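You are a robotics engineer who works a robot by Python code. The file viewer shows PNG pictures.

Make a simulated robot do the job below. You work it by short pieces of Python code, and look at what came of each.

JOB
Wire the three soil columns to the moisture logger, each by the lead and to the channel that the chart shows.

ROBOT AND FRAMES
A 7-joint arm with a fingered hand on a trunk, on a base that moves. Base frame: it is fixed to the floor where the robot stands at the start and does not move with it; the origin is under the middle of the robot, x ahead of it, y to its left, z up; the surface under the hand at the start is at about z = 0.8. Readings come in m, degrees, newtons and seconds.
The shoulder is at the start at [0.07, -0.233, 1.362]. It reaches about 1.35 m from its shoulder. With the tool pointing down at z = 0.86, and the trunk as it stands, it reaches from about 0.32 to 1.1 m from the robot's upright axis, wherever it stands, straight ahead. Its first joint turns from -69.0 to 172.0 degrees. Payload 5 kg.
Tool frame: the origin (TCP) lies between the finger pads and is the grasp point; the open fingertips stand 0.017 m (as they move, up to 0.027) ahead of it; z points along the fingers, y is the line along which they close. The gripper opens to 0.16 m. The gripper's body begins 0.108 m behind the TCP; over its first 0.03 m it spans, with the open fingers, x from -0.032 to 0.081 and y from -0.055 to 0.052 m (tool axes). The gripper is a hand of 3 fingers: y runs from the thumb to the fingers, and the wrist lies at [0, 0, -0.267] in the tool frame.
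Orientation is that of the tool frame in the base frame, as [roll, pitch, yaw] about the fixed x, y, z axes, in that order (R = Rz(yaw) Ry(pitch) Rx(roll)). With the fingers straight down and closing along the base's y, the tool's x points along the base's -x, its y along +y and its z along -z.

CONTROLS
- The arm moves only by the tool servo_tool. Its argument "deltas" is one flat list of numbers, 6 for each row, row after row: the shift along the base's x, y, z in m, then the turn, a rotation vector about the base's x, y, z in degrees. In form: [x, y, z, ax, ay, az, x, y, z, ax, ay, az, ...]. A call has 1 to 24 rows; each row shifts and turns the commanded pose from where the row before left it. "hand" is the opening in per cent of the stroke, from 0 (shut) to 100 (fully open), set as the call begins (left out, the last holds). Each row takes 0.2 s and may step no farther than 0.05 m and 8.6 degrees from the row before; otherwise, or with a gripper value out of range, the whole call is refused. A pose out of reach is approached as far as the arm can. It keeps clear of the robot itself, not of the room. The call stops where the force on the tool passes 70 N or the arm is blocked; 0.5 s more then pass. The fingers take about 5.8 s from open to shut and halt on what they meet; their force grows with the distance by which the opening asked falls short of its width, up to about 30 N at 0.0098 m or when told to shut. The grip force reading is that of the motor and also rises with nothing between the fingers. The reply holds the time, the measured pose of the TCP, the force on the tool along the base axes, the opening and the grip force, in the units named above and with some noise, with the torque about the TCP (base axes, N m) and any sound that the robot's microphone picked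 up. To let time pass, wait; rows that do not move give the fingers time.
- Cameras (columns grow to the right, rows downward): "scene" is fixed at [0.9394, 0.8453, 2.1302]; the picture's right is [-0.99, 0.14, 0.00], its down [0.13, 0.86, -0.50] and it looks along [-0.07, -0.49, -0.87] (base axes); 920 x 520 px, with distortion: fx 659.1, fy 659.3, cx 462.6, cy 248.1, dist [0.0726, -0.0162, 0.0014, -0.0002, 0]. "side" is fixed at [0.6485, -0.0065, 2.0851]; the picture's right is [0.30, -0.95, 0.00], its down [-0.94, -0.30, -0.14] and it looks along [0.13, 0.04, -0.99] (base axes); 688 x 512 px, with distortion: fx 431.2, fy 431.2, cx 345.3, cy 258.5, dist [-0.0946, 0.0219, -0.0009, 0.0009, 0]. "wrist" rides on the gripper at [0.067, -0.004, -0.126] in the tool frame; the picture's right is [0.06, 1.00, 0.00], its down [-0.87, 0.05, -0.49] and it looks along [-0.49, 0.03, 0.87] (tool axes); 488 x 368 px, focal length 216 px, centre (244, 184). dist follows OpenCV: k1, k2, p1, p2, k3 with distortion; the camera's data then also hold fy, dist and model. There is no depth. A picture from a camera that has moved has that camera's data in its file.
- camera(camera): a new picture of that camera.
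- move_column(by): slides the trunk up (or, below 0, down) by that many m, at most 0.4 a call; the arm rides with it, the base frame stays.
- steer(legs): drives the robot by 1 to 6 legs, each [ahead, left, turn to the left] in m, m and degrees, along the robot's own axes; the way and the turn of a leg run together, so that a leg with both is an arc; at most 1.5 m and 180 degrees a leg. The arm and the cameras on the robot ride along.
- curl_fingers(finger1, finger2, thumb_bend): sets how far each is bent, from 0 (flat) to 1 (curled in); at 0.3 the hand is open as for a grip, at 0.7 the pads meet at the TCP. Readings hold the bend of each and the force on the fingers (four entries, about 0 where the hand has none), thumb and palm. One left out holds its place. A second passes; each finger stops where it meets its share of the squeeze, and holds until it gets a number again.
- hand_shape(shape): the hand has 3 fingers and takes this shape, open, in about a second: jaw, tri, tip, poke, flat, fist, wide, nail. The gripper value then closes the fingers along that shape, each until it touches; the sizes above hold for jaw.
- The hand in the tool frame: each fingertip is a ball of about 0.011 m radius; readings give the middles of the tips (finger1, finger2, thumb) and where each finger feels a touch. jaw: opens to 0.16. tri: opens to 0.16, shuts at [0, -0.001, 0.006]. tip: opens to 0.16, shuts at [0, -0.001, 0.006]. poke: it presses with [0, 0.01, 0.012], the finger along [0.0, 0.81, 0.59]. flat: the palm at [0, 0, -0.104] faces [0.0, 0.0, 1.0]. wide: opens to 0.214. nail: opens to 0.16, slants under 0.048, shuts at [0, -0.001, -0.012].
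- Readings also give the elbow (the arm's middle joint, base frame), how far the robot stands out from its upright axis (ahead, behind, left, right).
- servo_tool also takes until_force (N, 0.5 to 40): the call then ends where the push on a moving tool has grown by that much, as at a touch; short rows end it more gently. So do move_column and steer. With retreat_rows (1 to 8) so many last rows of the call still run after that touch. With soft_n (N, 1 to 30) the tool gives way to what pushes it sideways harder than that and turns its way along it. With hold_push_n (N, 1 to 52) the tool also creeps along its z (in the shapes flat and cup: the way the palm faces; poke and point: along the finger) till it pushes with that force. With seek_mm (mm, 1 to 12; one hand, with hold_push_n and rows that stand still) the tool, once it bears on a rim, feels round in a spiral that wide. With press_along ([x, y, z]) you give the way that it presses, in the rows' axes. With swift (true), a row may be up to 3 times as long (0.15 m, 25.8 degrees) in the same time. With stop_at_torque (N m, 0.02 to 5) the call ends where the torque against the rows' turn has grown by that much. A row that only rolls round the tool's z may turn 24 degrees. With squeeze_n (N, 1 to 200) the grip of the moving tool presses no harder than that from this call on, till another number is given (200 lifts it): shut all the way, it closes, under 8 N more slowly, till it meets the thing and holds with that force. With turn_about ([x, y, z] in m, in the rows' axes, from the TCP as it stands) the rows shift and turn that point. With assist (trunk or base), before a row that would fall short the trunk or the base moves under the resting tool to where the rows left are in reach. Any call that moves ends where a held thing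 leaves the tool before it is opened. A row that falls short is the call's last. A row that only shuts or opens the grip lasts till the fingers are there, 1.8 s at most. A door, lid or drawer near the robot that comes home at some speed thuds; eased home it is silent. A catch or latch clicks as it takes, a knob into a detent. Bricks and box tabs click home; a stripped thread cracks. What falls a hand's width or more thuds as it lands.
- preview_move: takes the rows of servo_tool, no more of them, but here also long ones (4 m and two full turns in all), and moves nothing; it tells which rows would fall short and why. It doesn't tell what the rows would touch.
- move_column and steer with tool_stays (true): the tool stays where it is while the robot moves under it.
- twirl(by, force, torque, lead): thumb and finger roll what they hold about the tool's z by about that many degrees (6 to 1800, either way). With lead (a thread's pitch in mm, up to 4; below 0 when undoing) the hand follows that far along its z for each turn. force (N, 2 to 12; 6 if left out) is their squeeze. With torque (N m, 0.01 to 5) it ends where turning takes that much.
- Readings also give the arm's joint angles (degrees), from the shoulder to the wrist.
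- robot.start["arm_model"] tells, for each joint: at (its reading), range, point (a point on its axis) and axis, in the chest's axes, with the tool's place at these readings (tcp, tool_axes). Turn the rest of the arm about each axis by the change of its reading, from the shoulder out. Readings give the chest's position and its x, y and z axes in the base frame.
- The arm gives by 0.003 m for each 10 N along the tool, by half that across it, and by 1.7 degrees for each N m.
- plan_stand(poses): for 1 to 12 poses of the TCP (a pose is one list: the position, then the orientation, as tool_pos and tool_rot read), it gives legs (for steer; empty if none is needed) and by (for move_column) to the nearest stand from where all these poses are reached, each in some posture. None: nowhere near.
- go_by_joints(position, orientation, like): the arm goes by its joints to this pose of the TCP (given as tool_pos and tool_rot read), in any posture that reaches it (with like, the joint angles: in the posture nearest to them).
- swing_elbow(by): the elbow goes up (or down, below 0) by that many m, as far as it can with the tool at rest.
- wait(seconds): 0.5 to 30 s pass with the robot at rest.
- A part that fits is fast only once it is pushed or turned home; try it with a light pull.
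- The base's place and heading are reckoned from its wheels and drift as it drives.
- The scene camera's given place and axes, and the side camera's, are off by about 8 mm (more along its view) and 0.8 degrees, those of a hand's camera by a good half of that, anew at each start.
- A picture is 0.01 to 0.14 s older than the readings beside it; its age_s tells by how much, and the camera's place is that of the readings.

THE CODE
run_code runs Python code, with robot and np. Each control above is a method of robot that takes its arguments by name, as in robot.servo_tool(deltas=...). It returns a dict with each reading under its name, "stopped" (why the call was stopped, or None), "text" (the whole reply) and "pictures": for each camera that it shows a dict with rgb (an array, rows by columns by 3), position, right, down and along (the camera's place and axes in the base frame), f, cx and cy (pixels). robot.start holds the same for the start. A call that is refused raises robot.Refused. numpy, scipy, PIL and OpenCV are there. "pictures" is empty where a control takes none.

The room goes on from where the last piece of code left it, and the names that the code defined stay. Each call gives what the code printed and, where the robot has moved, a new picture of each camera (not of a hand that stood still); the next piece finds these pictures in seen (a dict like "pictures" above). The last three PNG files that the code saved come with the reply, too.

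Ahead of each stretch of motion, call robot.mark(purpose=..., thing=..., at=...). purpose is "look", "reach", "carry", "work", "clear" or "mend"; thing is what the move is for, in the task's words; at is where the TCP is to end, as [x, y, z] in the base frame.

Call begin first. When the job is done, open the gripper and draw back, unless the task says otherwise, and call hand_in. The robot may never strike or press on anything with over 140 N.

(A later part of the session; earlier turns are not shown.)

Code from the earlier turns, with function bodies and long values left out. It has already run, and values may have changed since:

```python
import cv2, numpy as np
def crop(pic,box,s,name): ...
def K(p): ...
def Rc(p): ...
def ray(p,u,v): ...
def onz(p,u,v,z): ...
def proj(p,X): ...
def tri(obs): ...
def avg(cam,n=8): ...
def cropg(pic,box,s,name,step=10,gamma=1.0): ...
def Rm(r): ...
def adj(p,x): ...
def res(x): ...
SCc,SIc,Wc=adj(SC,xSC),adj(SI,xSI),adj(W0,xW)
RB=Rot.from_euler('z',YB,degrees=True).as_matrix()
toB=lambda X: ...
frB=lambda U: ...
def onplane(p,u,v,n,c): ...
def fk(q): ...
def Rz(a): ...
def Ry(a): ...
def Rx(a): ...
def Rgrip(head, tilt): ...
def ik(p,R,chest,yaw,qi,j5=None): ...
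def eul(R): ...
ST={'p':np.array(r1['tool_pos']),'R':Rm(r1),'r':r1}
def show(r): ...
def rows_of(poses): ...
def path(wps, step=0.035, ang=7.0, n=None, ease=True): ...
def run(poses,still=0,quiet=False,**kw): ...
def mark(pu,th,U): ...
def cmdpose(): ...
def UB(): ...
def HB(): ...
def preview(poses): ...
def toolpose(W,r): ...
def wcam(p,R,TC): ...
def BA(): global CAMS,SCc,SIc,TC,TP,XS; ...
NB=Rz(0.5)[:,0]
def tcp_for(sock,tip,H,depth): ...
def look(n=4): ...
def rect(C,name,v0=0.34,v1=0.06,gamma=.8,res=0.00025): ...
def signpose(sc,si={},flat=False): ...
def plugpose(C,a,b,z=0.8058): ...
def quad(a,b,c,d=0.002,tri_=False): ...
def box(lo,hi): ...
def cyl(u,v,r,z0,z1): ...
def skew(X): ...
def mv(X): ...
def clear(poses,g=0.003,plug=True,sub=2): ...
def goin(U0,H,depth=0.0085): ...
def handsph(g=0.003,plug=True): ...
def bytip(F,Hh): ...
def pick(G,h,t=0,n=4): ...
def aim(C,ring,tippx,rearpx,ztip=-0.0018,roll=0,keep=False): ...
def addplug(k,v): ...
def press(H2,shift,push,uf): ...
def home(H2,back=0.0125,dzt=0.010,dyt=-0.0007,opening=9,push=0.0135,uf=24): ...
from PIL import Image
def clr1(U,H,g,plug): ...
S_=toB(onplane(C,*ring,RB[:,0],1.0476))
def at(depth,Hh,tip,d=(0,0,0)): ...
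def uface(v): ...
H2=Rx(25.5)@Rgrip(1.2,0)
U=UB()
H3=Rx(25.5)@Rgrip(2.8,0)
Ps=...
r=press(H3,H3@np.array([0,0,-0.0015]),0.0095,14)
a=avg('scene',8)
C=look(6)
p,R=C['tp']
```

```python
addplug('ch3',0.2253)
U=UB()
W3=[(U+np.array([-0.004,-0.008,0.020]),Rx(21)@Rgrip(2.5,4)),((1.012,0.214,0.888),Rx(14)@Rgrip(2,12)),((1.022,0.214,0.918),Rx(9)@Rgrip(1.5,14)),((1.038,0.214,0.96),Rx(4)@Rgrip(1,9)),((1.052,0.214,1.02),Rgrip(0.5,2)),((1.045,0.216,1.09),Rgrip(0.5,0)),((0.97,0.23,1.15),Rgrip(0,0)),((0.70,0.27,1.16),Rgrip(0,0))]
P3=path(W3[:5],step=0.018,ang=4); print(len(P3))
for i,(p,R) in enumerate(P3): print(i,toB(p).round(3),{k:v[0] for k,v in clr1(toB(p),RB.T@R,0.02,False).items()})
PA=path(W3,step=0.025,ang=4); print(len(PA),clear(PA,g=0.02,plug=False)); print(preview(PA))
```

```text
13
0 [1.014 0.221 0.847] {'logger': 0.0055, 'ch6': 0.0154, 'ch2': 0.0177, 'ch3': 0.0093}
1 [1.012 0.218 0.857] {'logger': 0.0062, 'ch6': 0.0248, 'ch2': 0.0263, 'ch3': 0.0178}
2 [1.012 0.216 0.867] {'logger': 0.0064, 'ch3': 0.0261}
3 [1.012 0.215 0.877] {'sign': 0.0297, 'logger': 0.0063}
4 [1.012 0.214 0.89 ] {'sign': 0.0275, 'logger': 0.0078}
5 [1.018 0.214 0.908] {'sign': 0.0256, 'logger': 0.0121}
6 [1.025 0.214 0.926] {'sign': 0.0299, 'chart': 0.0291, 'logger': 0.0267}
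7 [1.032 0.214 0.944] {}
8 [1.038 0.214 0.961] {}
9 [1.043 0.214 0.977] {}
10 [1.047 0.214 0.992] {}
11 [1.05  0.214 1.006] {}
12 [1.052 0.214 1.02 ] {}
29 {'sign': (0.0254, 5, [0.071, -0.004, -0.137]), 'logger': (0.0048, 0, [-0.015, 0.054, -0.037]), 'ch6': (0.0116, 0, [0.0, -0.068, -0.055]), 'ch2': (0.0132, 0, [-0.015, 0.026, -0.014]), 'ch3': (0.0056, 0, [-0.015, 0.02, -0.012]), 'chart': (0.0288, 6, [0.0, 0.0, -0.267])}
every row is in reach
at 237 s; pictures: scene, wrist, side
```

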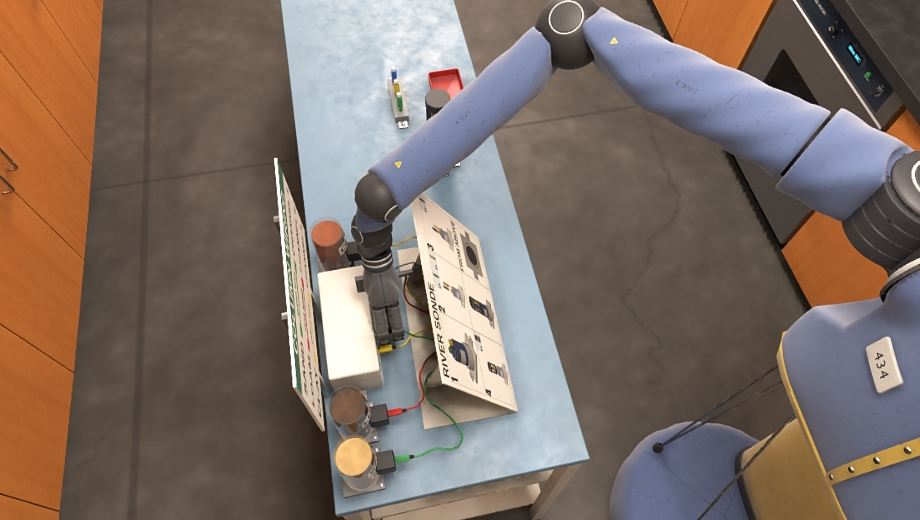

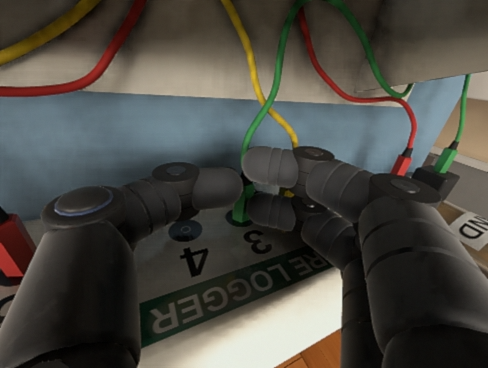

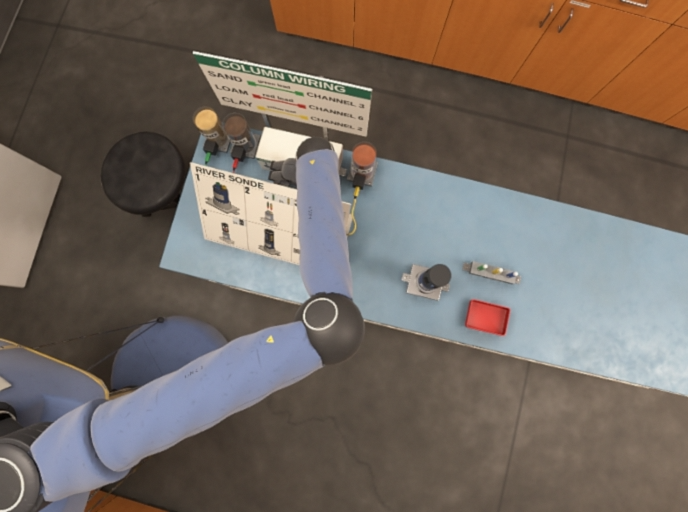

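```python
mark('clear','green lead, plug in channel 3',(0.66,0.27,1.15))
run([],still=1,hand=12,quiet=True)
W3=[(U+np.array([-0.004,-0.009,0.020]),Rx(22)@Rgrip(2.5,3)),((1.011,0.214,0.888),Rx(14)@Rgrip(2,10.5)),((1.022,0.214,0.920),Rx(9)@Rgrip(1.5,12.5)),((1.038,0.214,0.96),Rx(4)@Rgrip(1,8))]
P3=path(W3,step=0.018,ang=4); cl=clear(P3,g=0.02,plug=False); print(len(P3),cl)
assert cl['sign'][0]>0.018 and cl['logger'][0]>0.004
r=run(P3)
C=look(8); Image.fromarray(np.uint8(255*(C['rgb']/255.)**.7)).rotate(180).resize((1464,1104),Image.LANCZOS).save('a.png')
```

```text
9 {'sign': (0.0214, 5, [0.071, -0.004, -0.137]), 'logger': (0.0049, 0, [-0.015, 0.054, -0.037]), 'ch6': (0.0119, 0, [0.0, -0.068, -0.055]), 'ch2': (0.0149, 0, [-0.015, 0.026, -0.014]), 'ch3': (0.0066, 0, [-0.015, 0.02, -0.012]), 'chart': (0.0363, 6, [0.0, 0.0, -0.267])}
t 241.2 stop None B [1.0381 0.2156 0.9612] head 1.4 tilt 7.7 roll 4.2 F [ 0.6  0.3 -0.3] gap 0.0186 grip 0.0 [0.0, 0.1, 0.1, 0.0, 0.1, 0.0]
   tips [[0.0155, 0.0195, -0.0106], [-0.0158, 0.0202, -0.0122], [-0.0006, -0.0211, -0.0128]] q [104.9, 38.4, -124.0, 78.4, -72.2, 23.6, 33.8] [("joints allow a turn about the tool's z of", [140.0, -210.0])]
at 241 s; pictures: scene, wrist, side, a.png
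```

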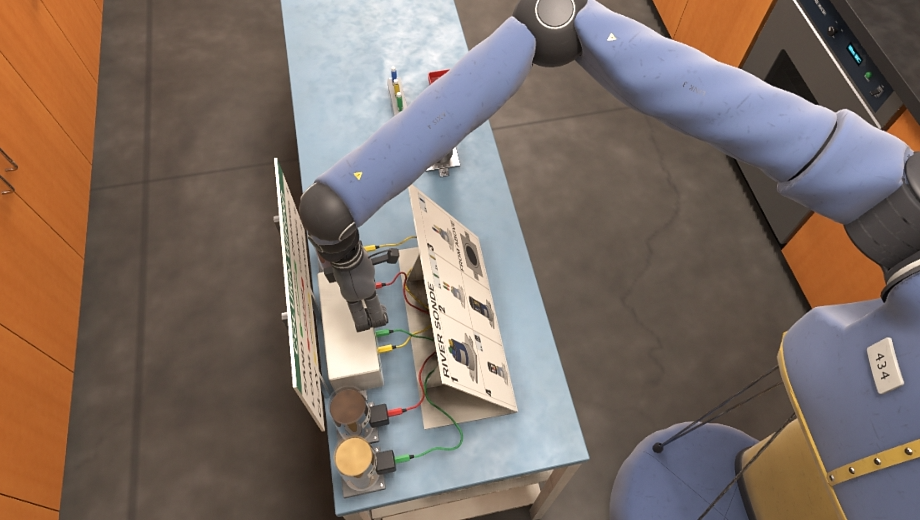

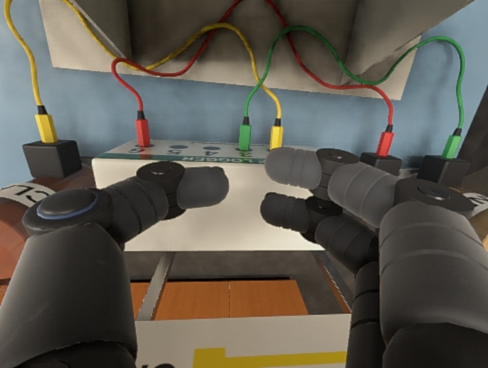

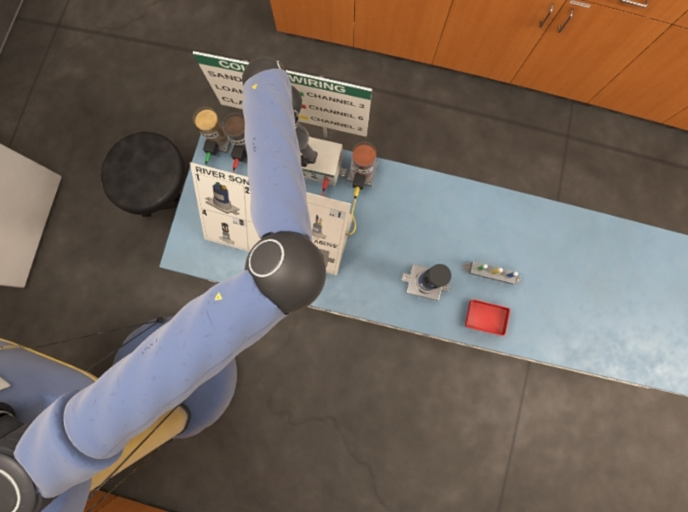

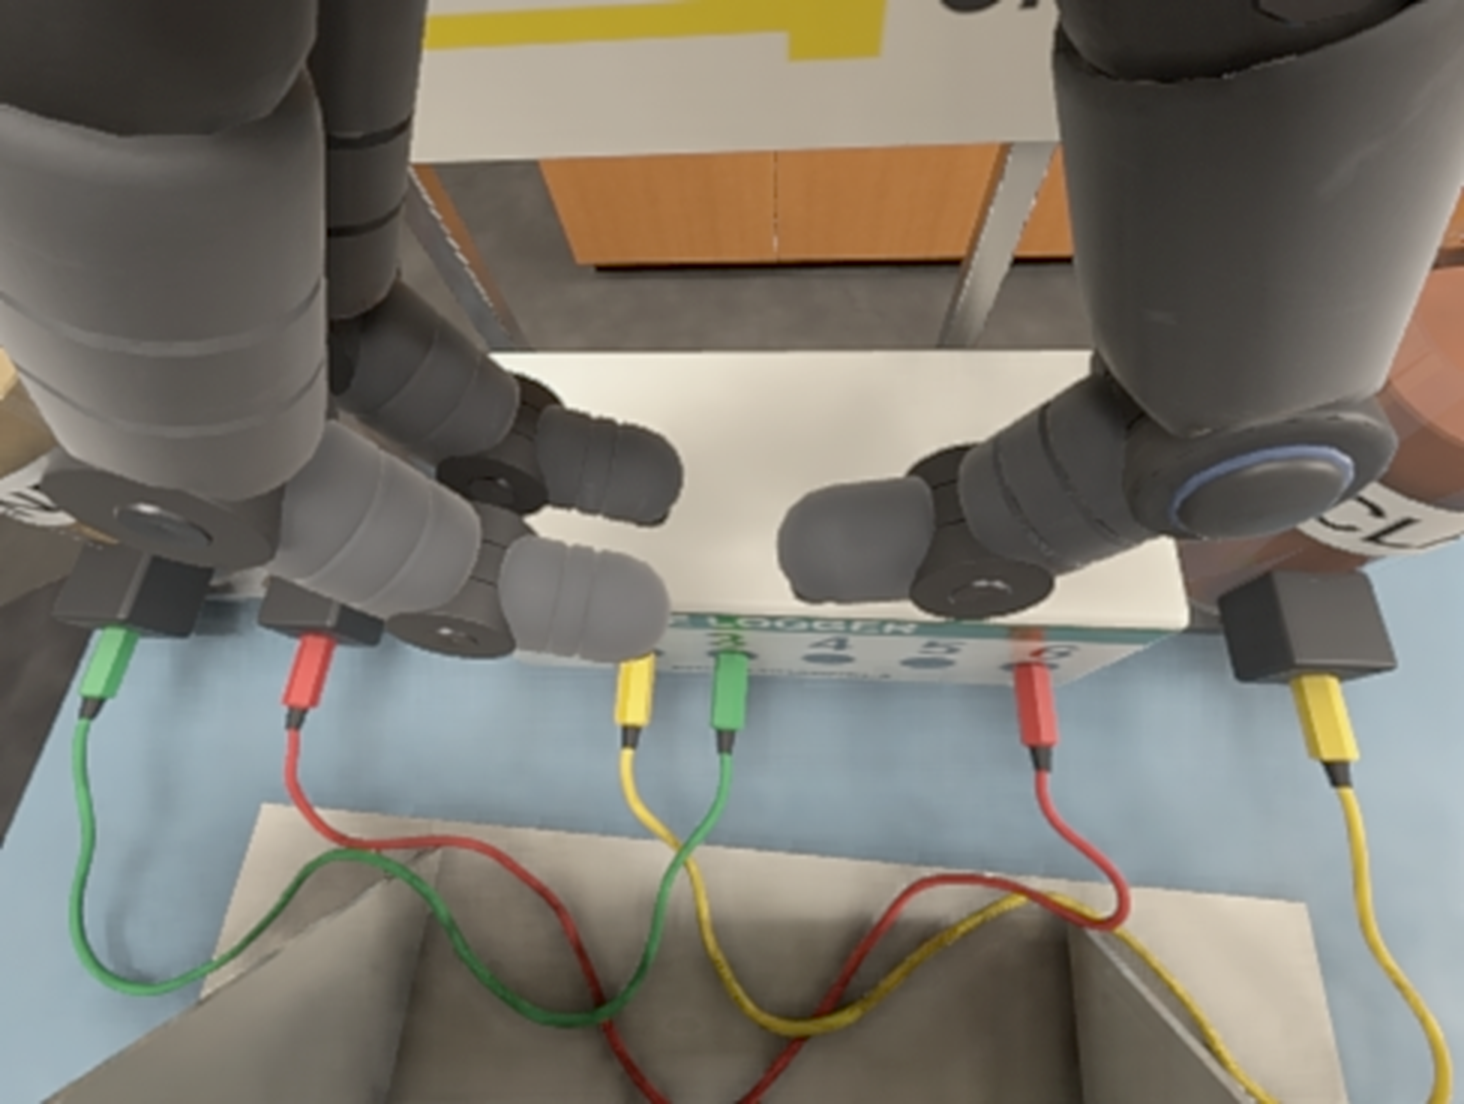

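```python
s0=robot.start['pictures']['scene']; d0=robot.start['pictures']['side']
a=avg('scene',8)
cropg(s0,(370,165,530,445),4,'a.png',10,1.0); cropg(a,(370,165,530,445),4,'b.png',10,1.0)
print([ (n,toB(onz(C,*px,0.84)).round(4)) for n,px in (('sand',(488-1-89/3,368-1-718/3)),('loam',(488-1-295/3,368-1-728/3)),('ch2',(488-1-629/3,368-1-748/3)),('ch3',(488-1-726/3,368-1-753/3)),('ch6',(488-1-1042/3,368-1-771/3)),('clay',(488-1-1342/3,368-1-786/3)))])
```

```text
[('sand', array([1.0054, 0.4857, 0.84  ])), ('loam', array([1.0074, 0.3952, 0.84  ])), ('ch2', array([1.009 , 0.2598, 0.84  ])), ('ch3', array([1.0098, 0.2231, 0.84  ])), ('ch6', array([1.0115, 0.1103, 0.84  ])), ('clay', array([1.0136, 0.0121, 0.84  ]))]
at 241 s; pictures: a.png, b.png
```

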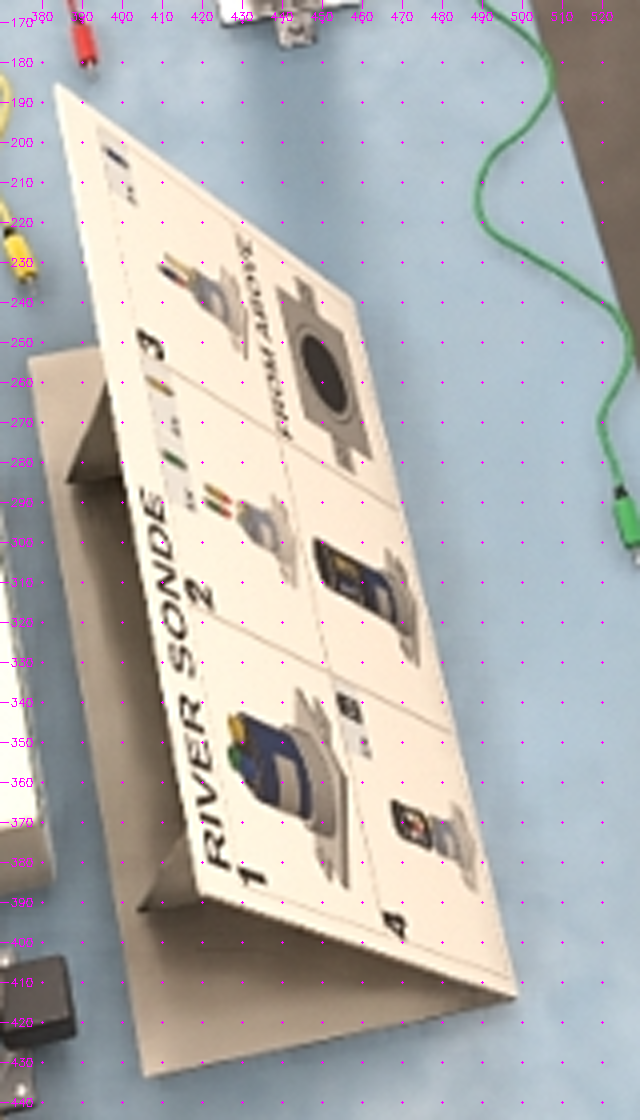

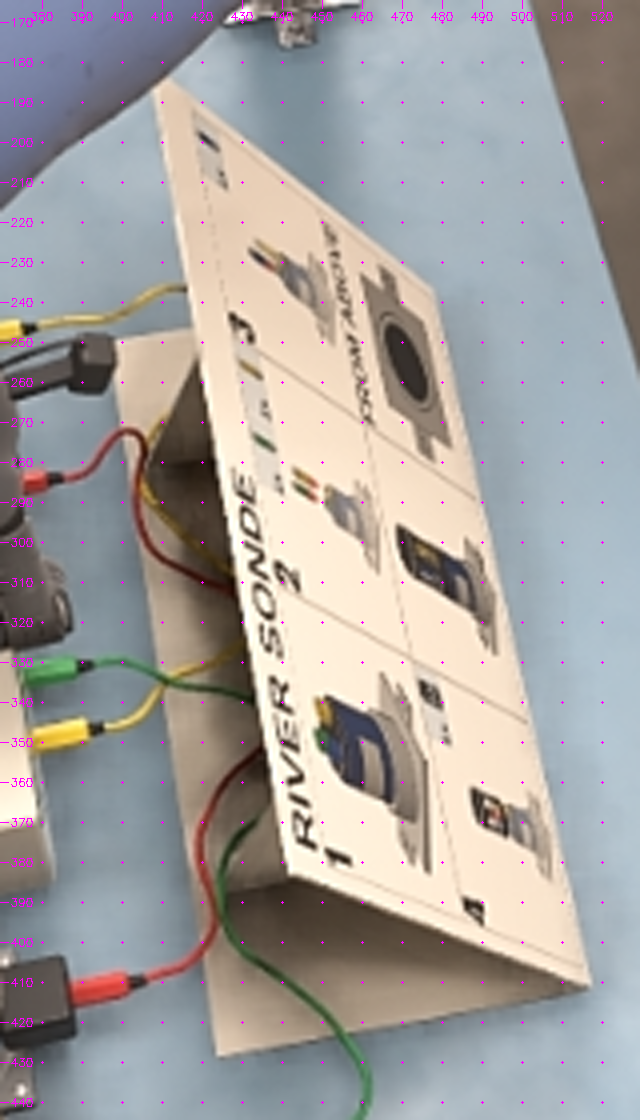

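```python
A0={'bl':(498.7,413.7),'br':(457.5,239),'kl':(405.5,433.7),'kr':(376.3,253.7)}; A1={'bl':(517.2,411.3),'br':(477.7,236.5),'kl':(423.7,428.7),'kr':(396.8,249.8)}
D={k:toB(onz(SCc,*A1[k],.803))-toB(onz(SCc,*A0[k],.803)) for k in A0}; print({k:round(np.linalg.norm(v),4) for k,v in D.items()},'centre',np.linalg.norm(np.mean(list(D.values()),0)))
W4=[((1.050,0.214,1.02),Rgrip(0.5,2)),((1.042,0.216,1.10),Rgrip(0.5,0)),((0.965,0.228,1.16),Rgrip(0,0)),((0.72,0.27,1.165),Rgrip(0,0))]
P4=path(W4,step=0.028,ang=4); c1=clear(P4,g=0.16,plug=False); c2=clear(P4,g=0.06,plug=False); print(len(P4),c1,c2,preview(P4))
assert np.linalg.norm(np.mean(list(D.values()),0))<0.045 and max(np.linalg.norm(v) for v in D.values())<0.0495
assert min([v[0] for v in list(c1.values())+list(c2.values())]+[1])>0.02
mark('clear','green lead, plug in channel 3',W4[-1][0])
r=run(P4,hand=100)
```

```text
{'bl': np.float64(0.0383), 'br': np.float64(0.0483), 'kl': np.float64(0.0374), 'kr': np.float64(0.0482)} centre 0.0429987570784889
19 {'sign': (0.0483, 0, [0.071, -0.004, -0.137]), 'chart': (0.0398, 0, [-0.038, 0.0, -0.148]), 'logger': (0.0485, 0, [0.0, -0.091, 0.006])} {'sign': (0.0483, 0, [0.071, -0.004, -0.137]), 'chart': (0.0398, 0, [-0.038, 0.0, -0.148])} every row is in reach
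t 245.4 stop None B [0.7202 0.2679 1.1667] head -0.0 tilt -0.3 roll 0.0 F [-0.  -0.6 -0.6] gap 0.1592 grip 0.1 [0.1, 0.0, 0.1, 0.0, 0.0, 0.0]
   tips [[0.0145, 0.0903, 0.0059], [-0.0154, 0.0899, 0.0059], [-0.0003, -0.0931, 0.0054]] q [137.8, 59.2, -125.0, 135.0, -79.4, 20.8, 67.2] [("joints allow a turn about the tool's z of", [100.0, -240.0])]
at 245 s; pictures: scene, wrist, side
```

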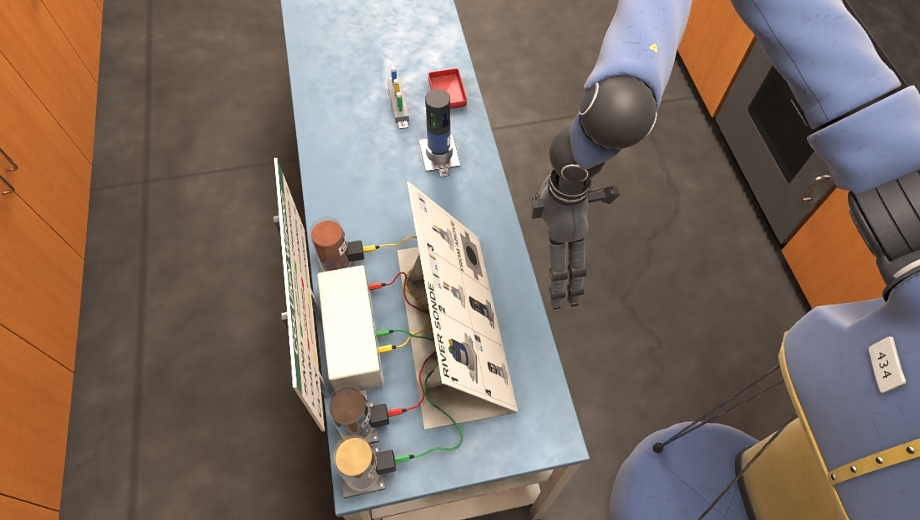

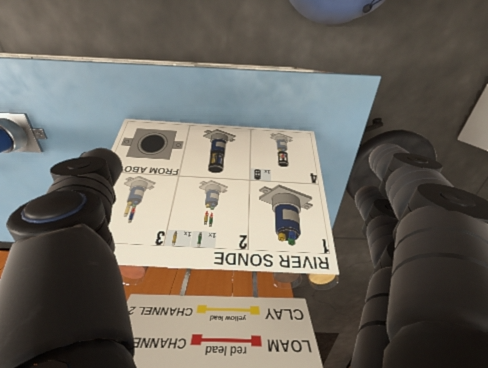

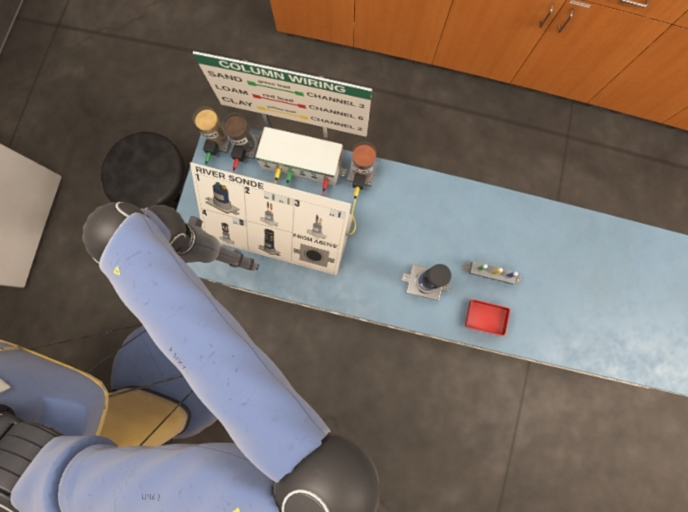

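```python
a=avg('scene',8); b=avg('side',8)
cropg(b,(180,40,390,280),5,'a.png',1000,1.0)
def two(p,q,box,s,name):
    ims=[Image.fromarray(np.uint8(x['rgb'])).crop(box) for x in (p,q)]; w,h=ims[0].size
    o=Image.new('RGB',(2*w,h)); o.paste(ims[0],(0,0)); o.paste(ims[1],(w,0)); o.resize((int(2*w*s),int(h*s)),Image.LANCZOS).save(name)
two(s0,a,(260,0,600,520),2.2,'b.png'); two(d0,b,(0,30,600,400),1.4,'c.png')
```

```text
at 245 s; pictures: a.png, b.png, c.png
```

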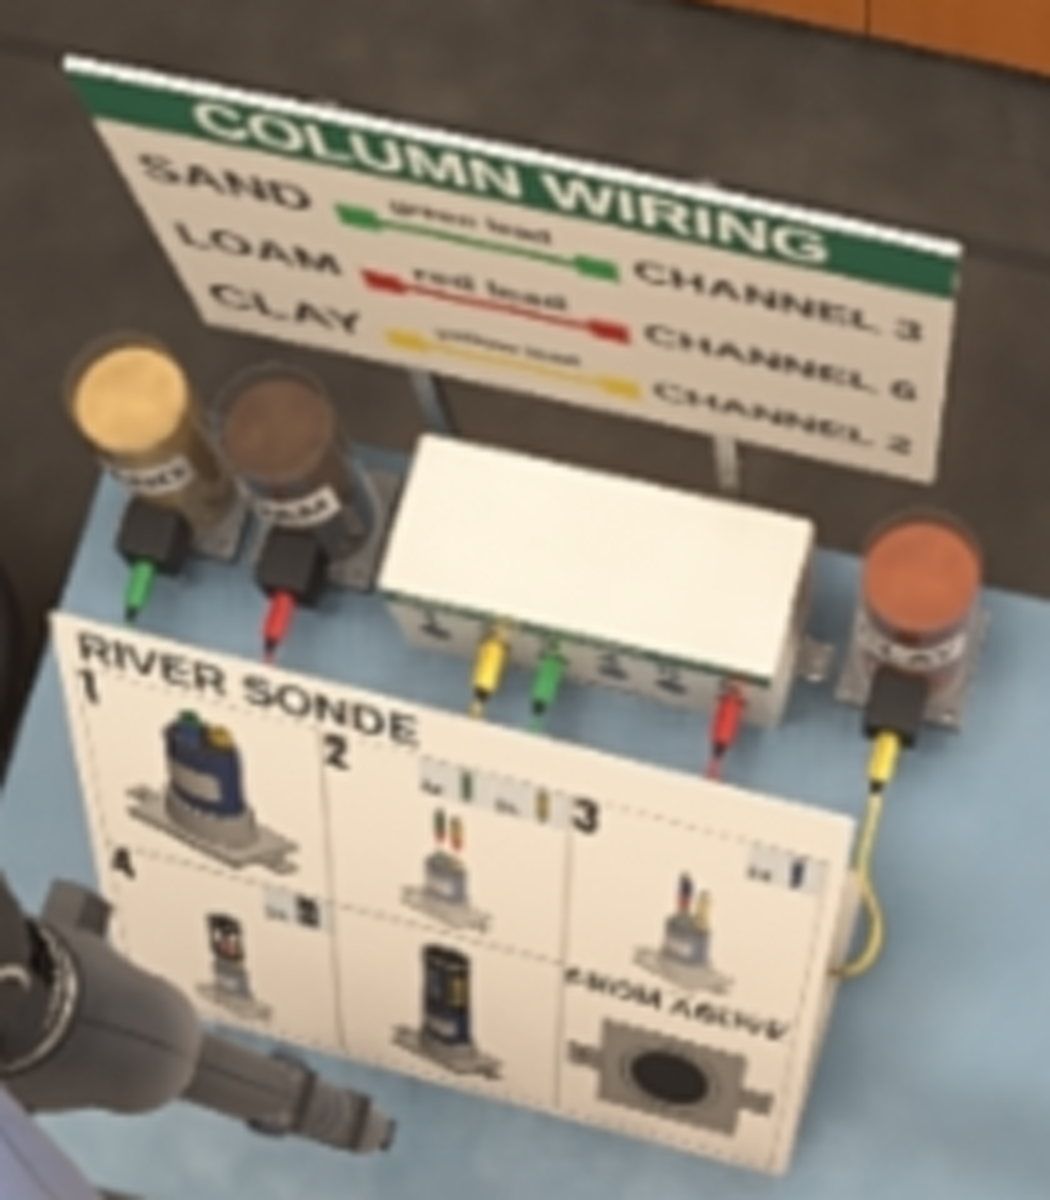

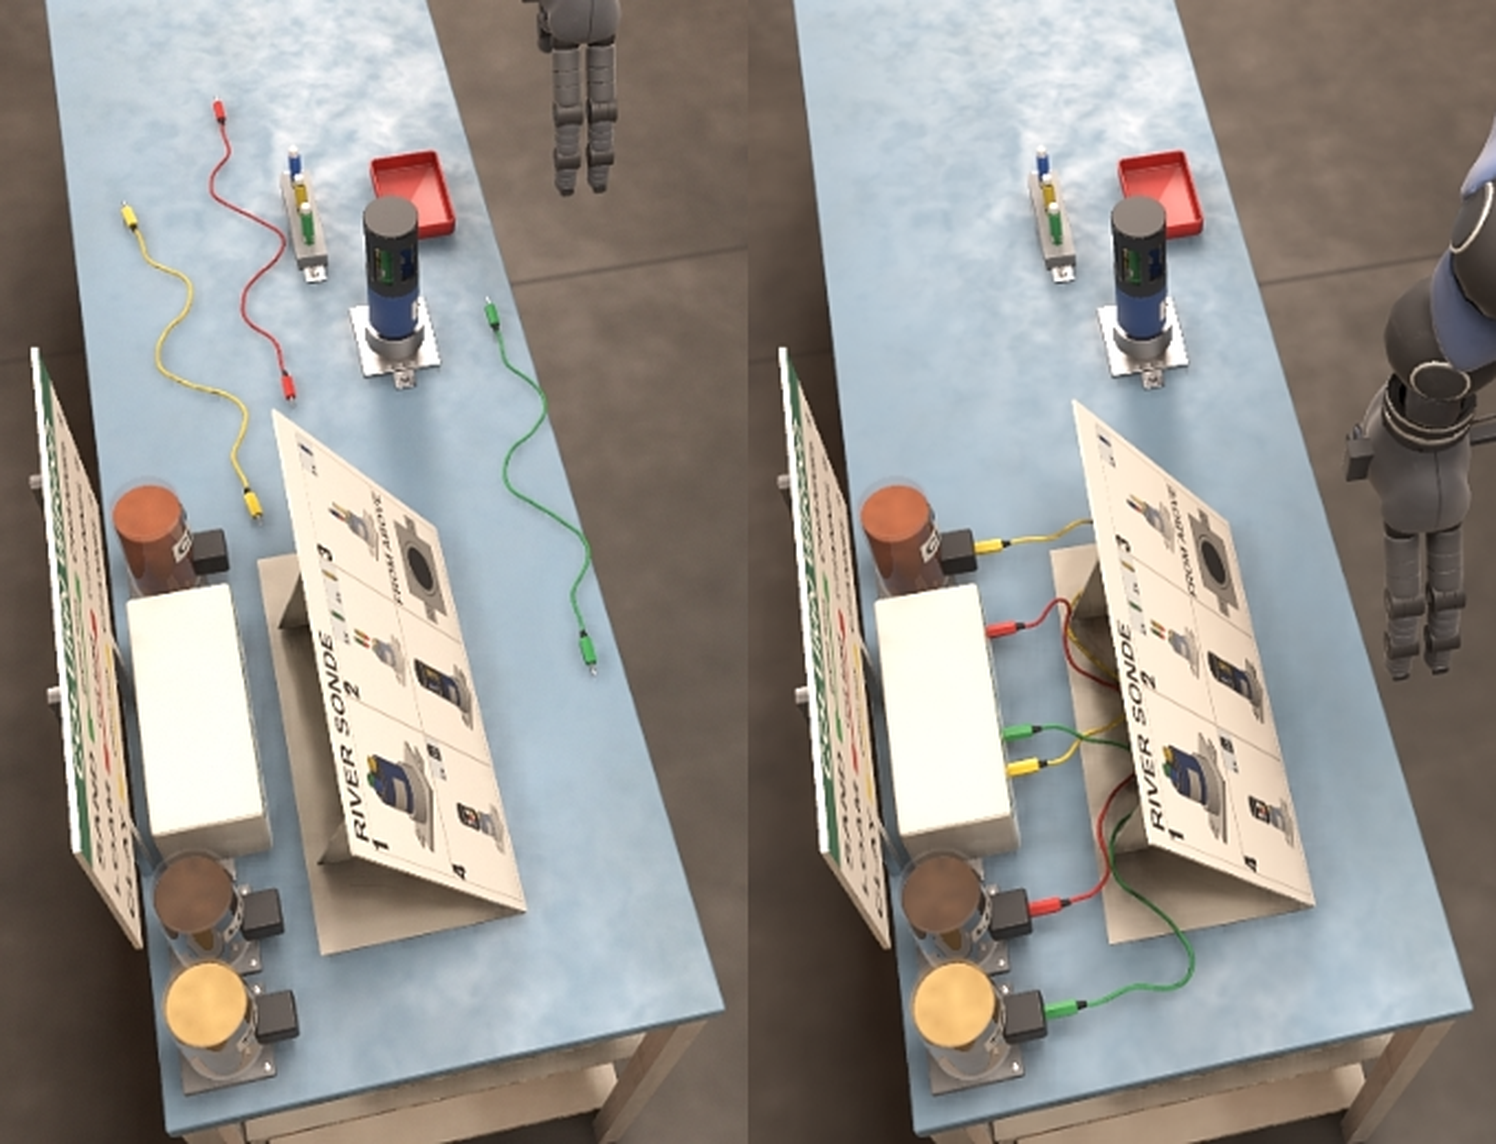

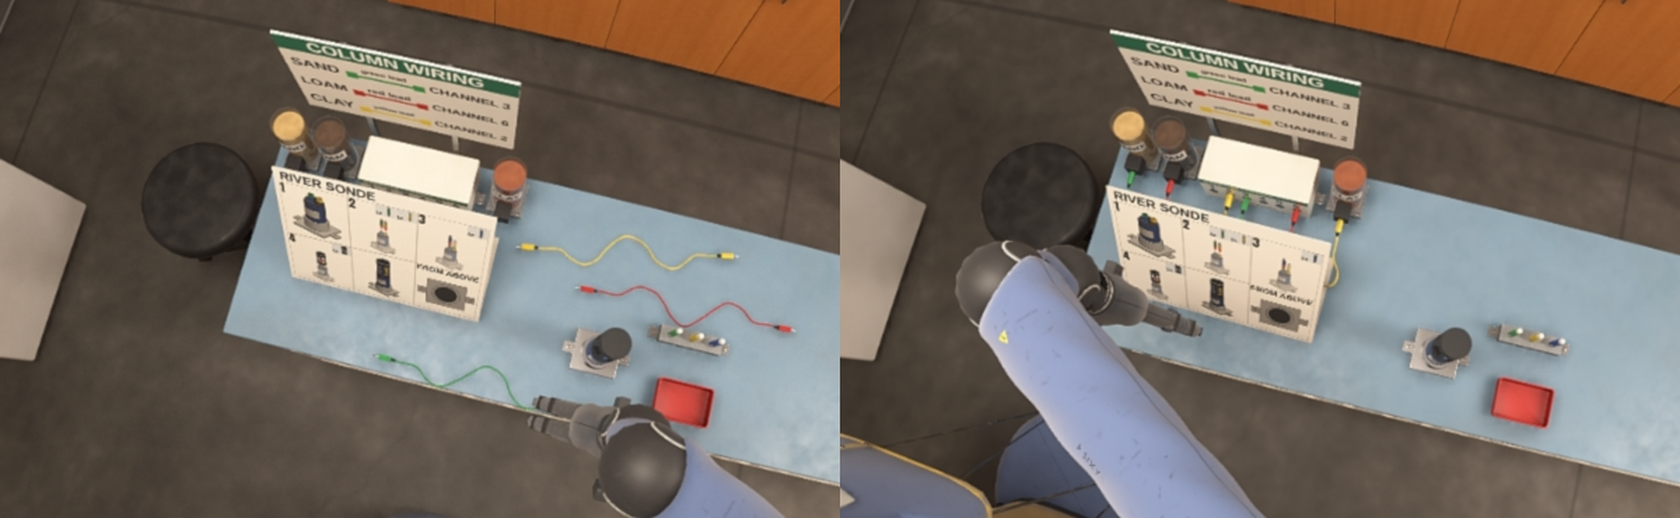

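Request:
hand_in()

```text
Handed in.
```

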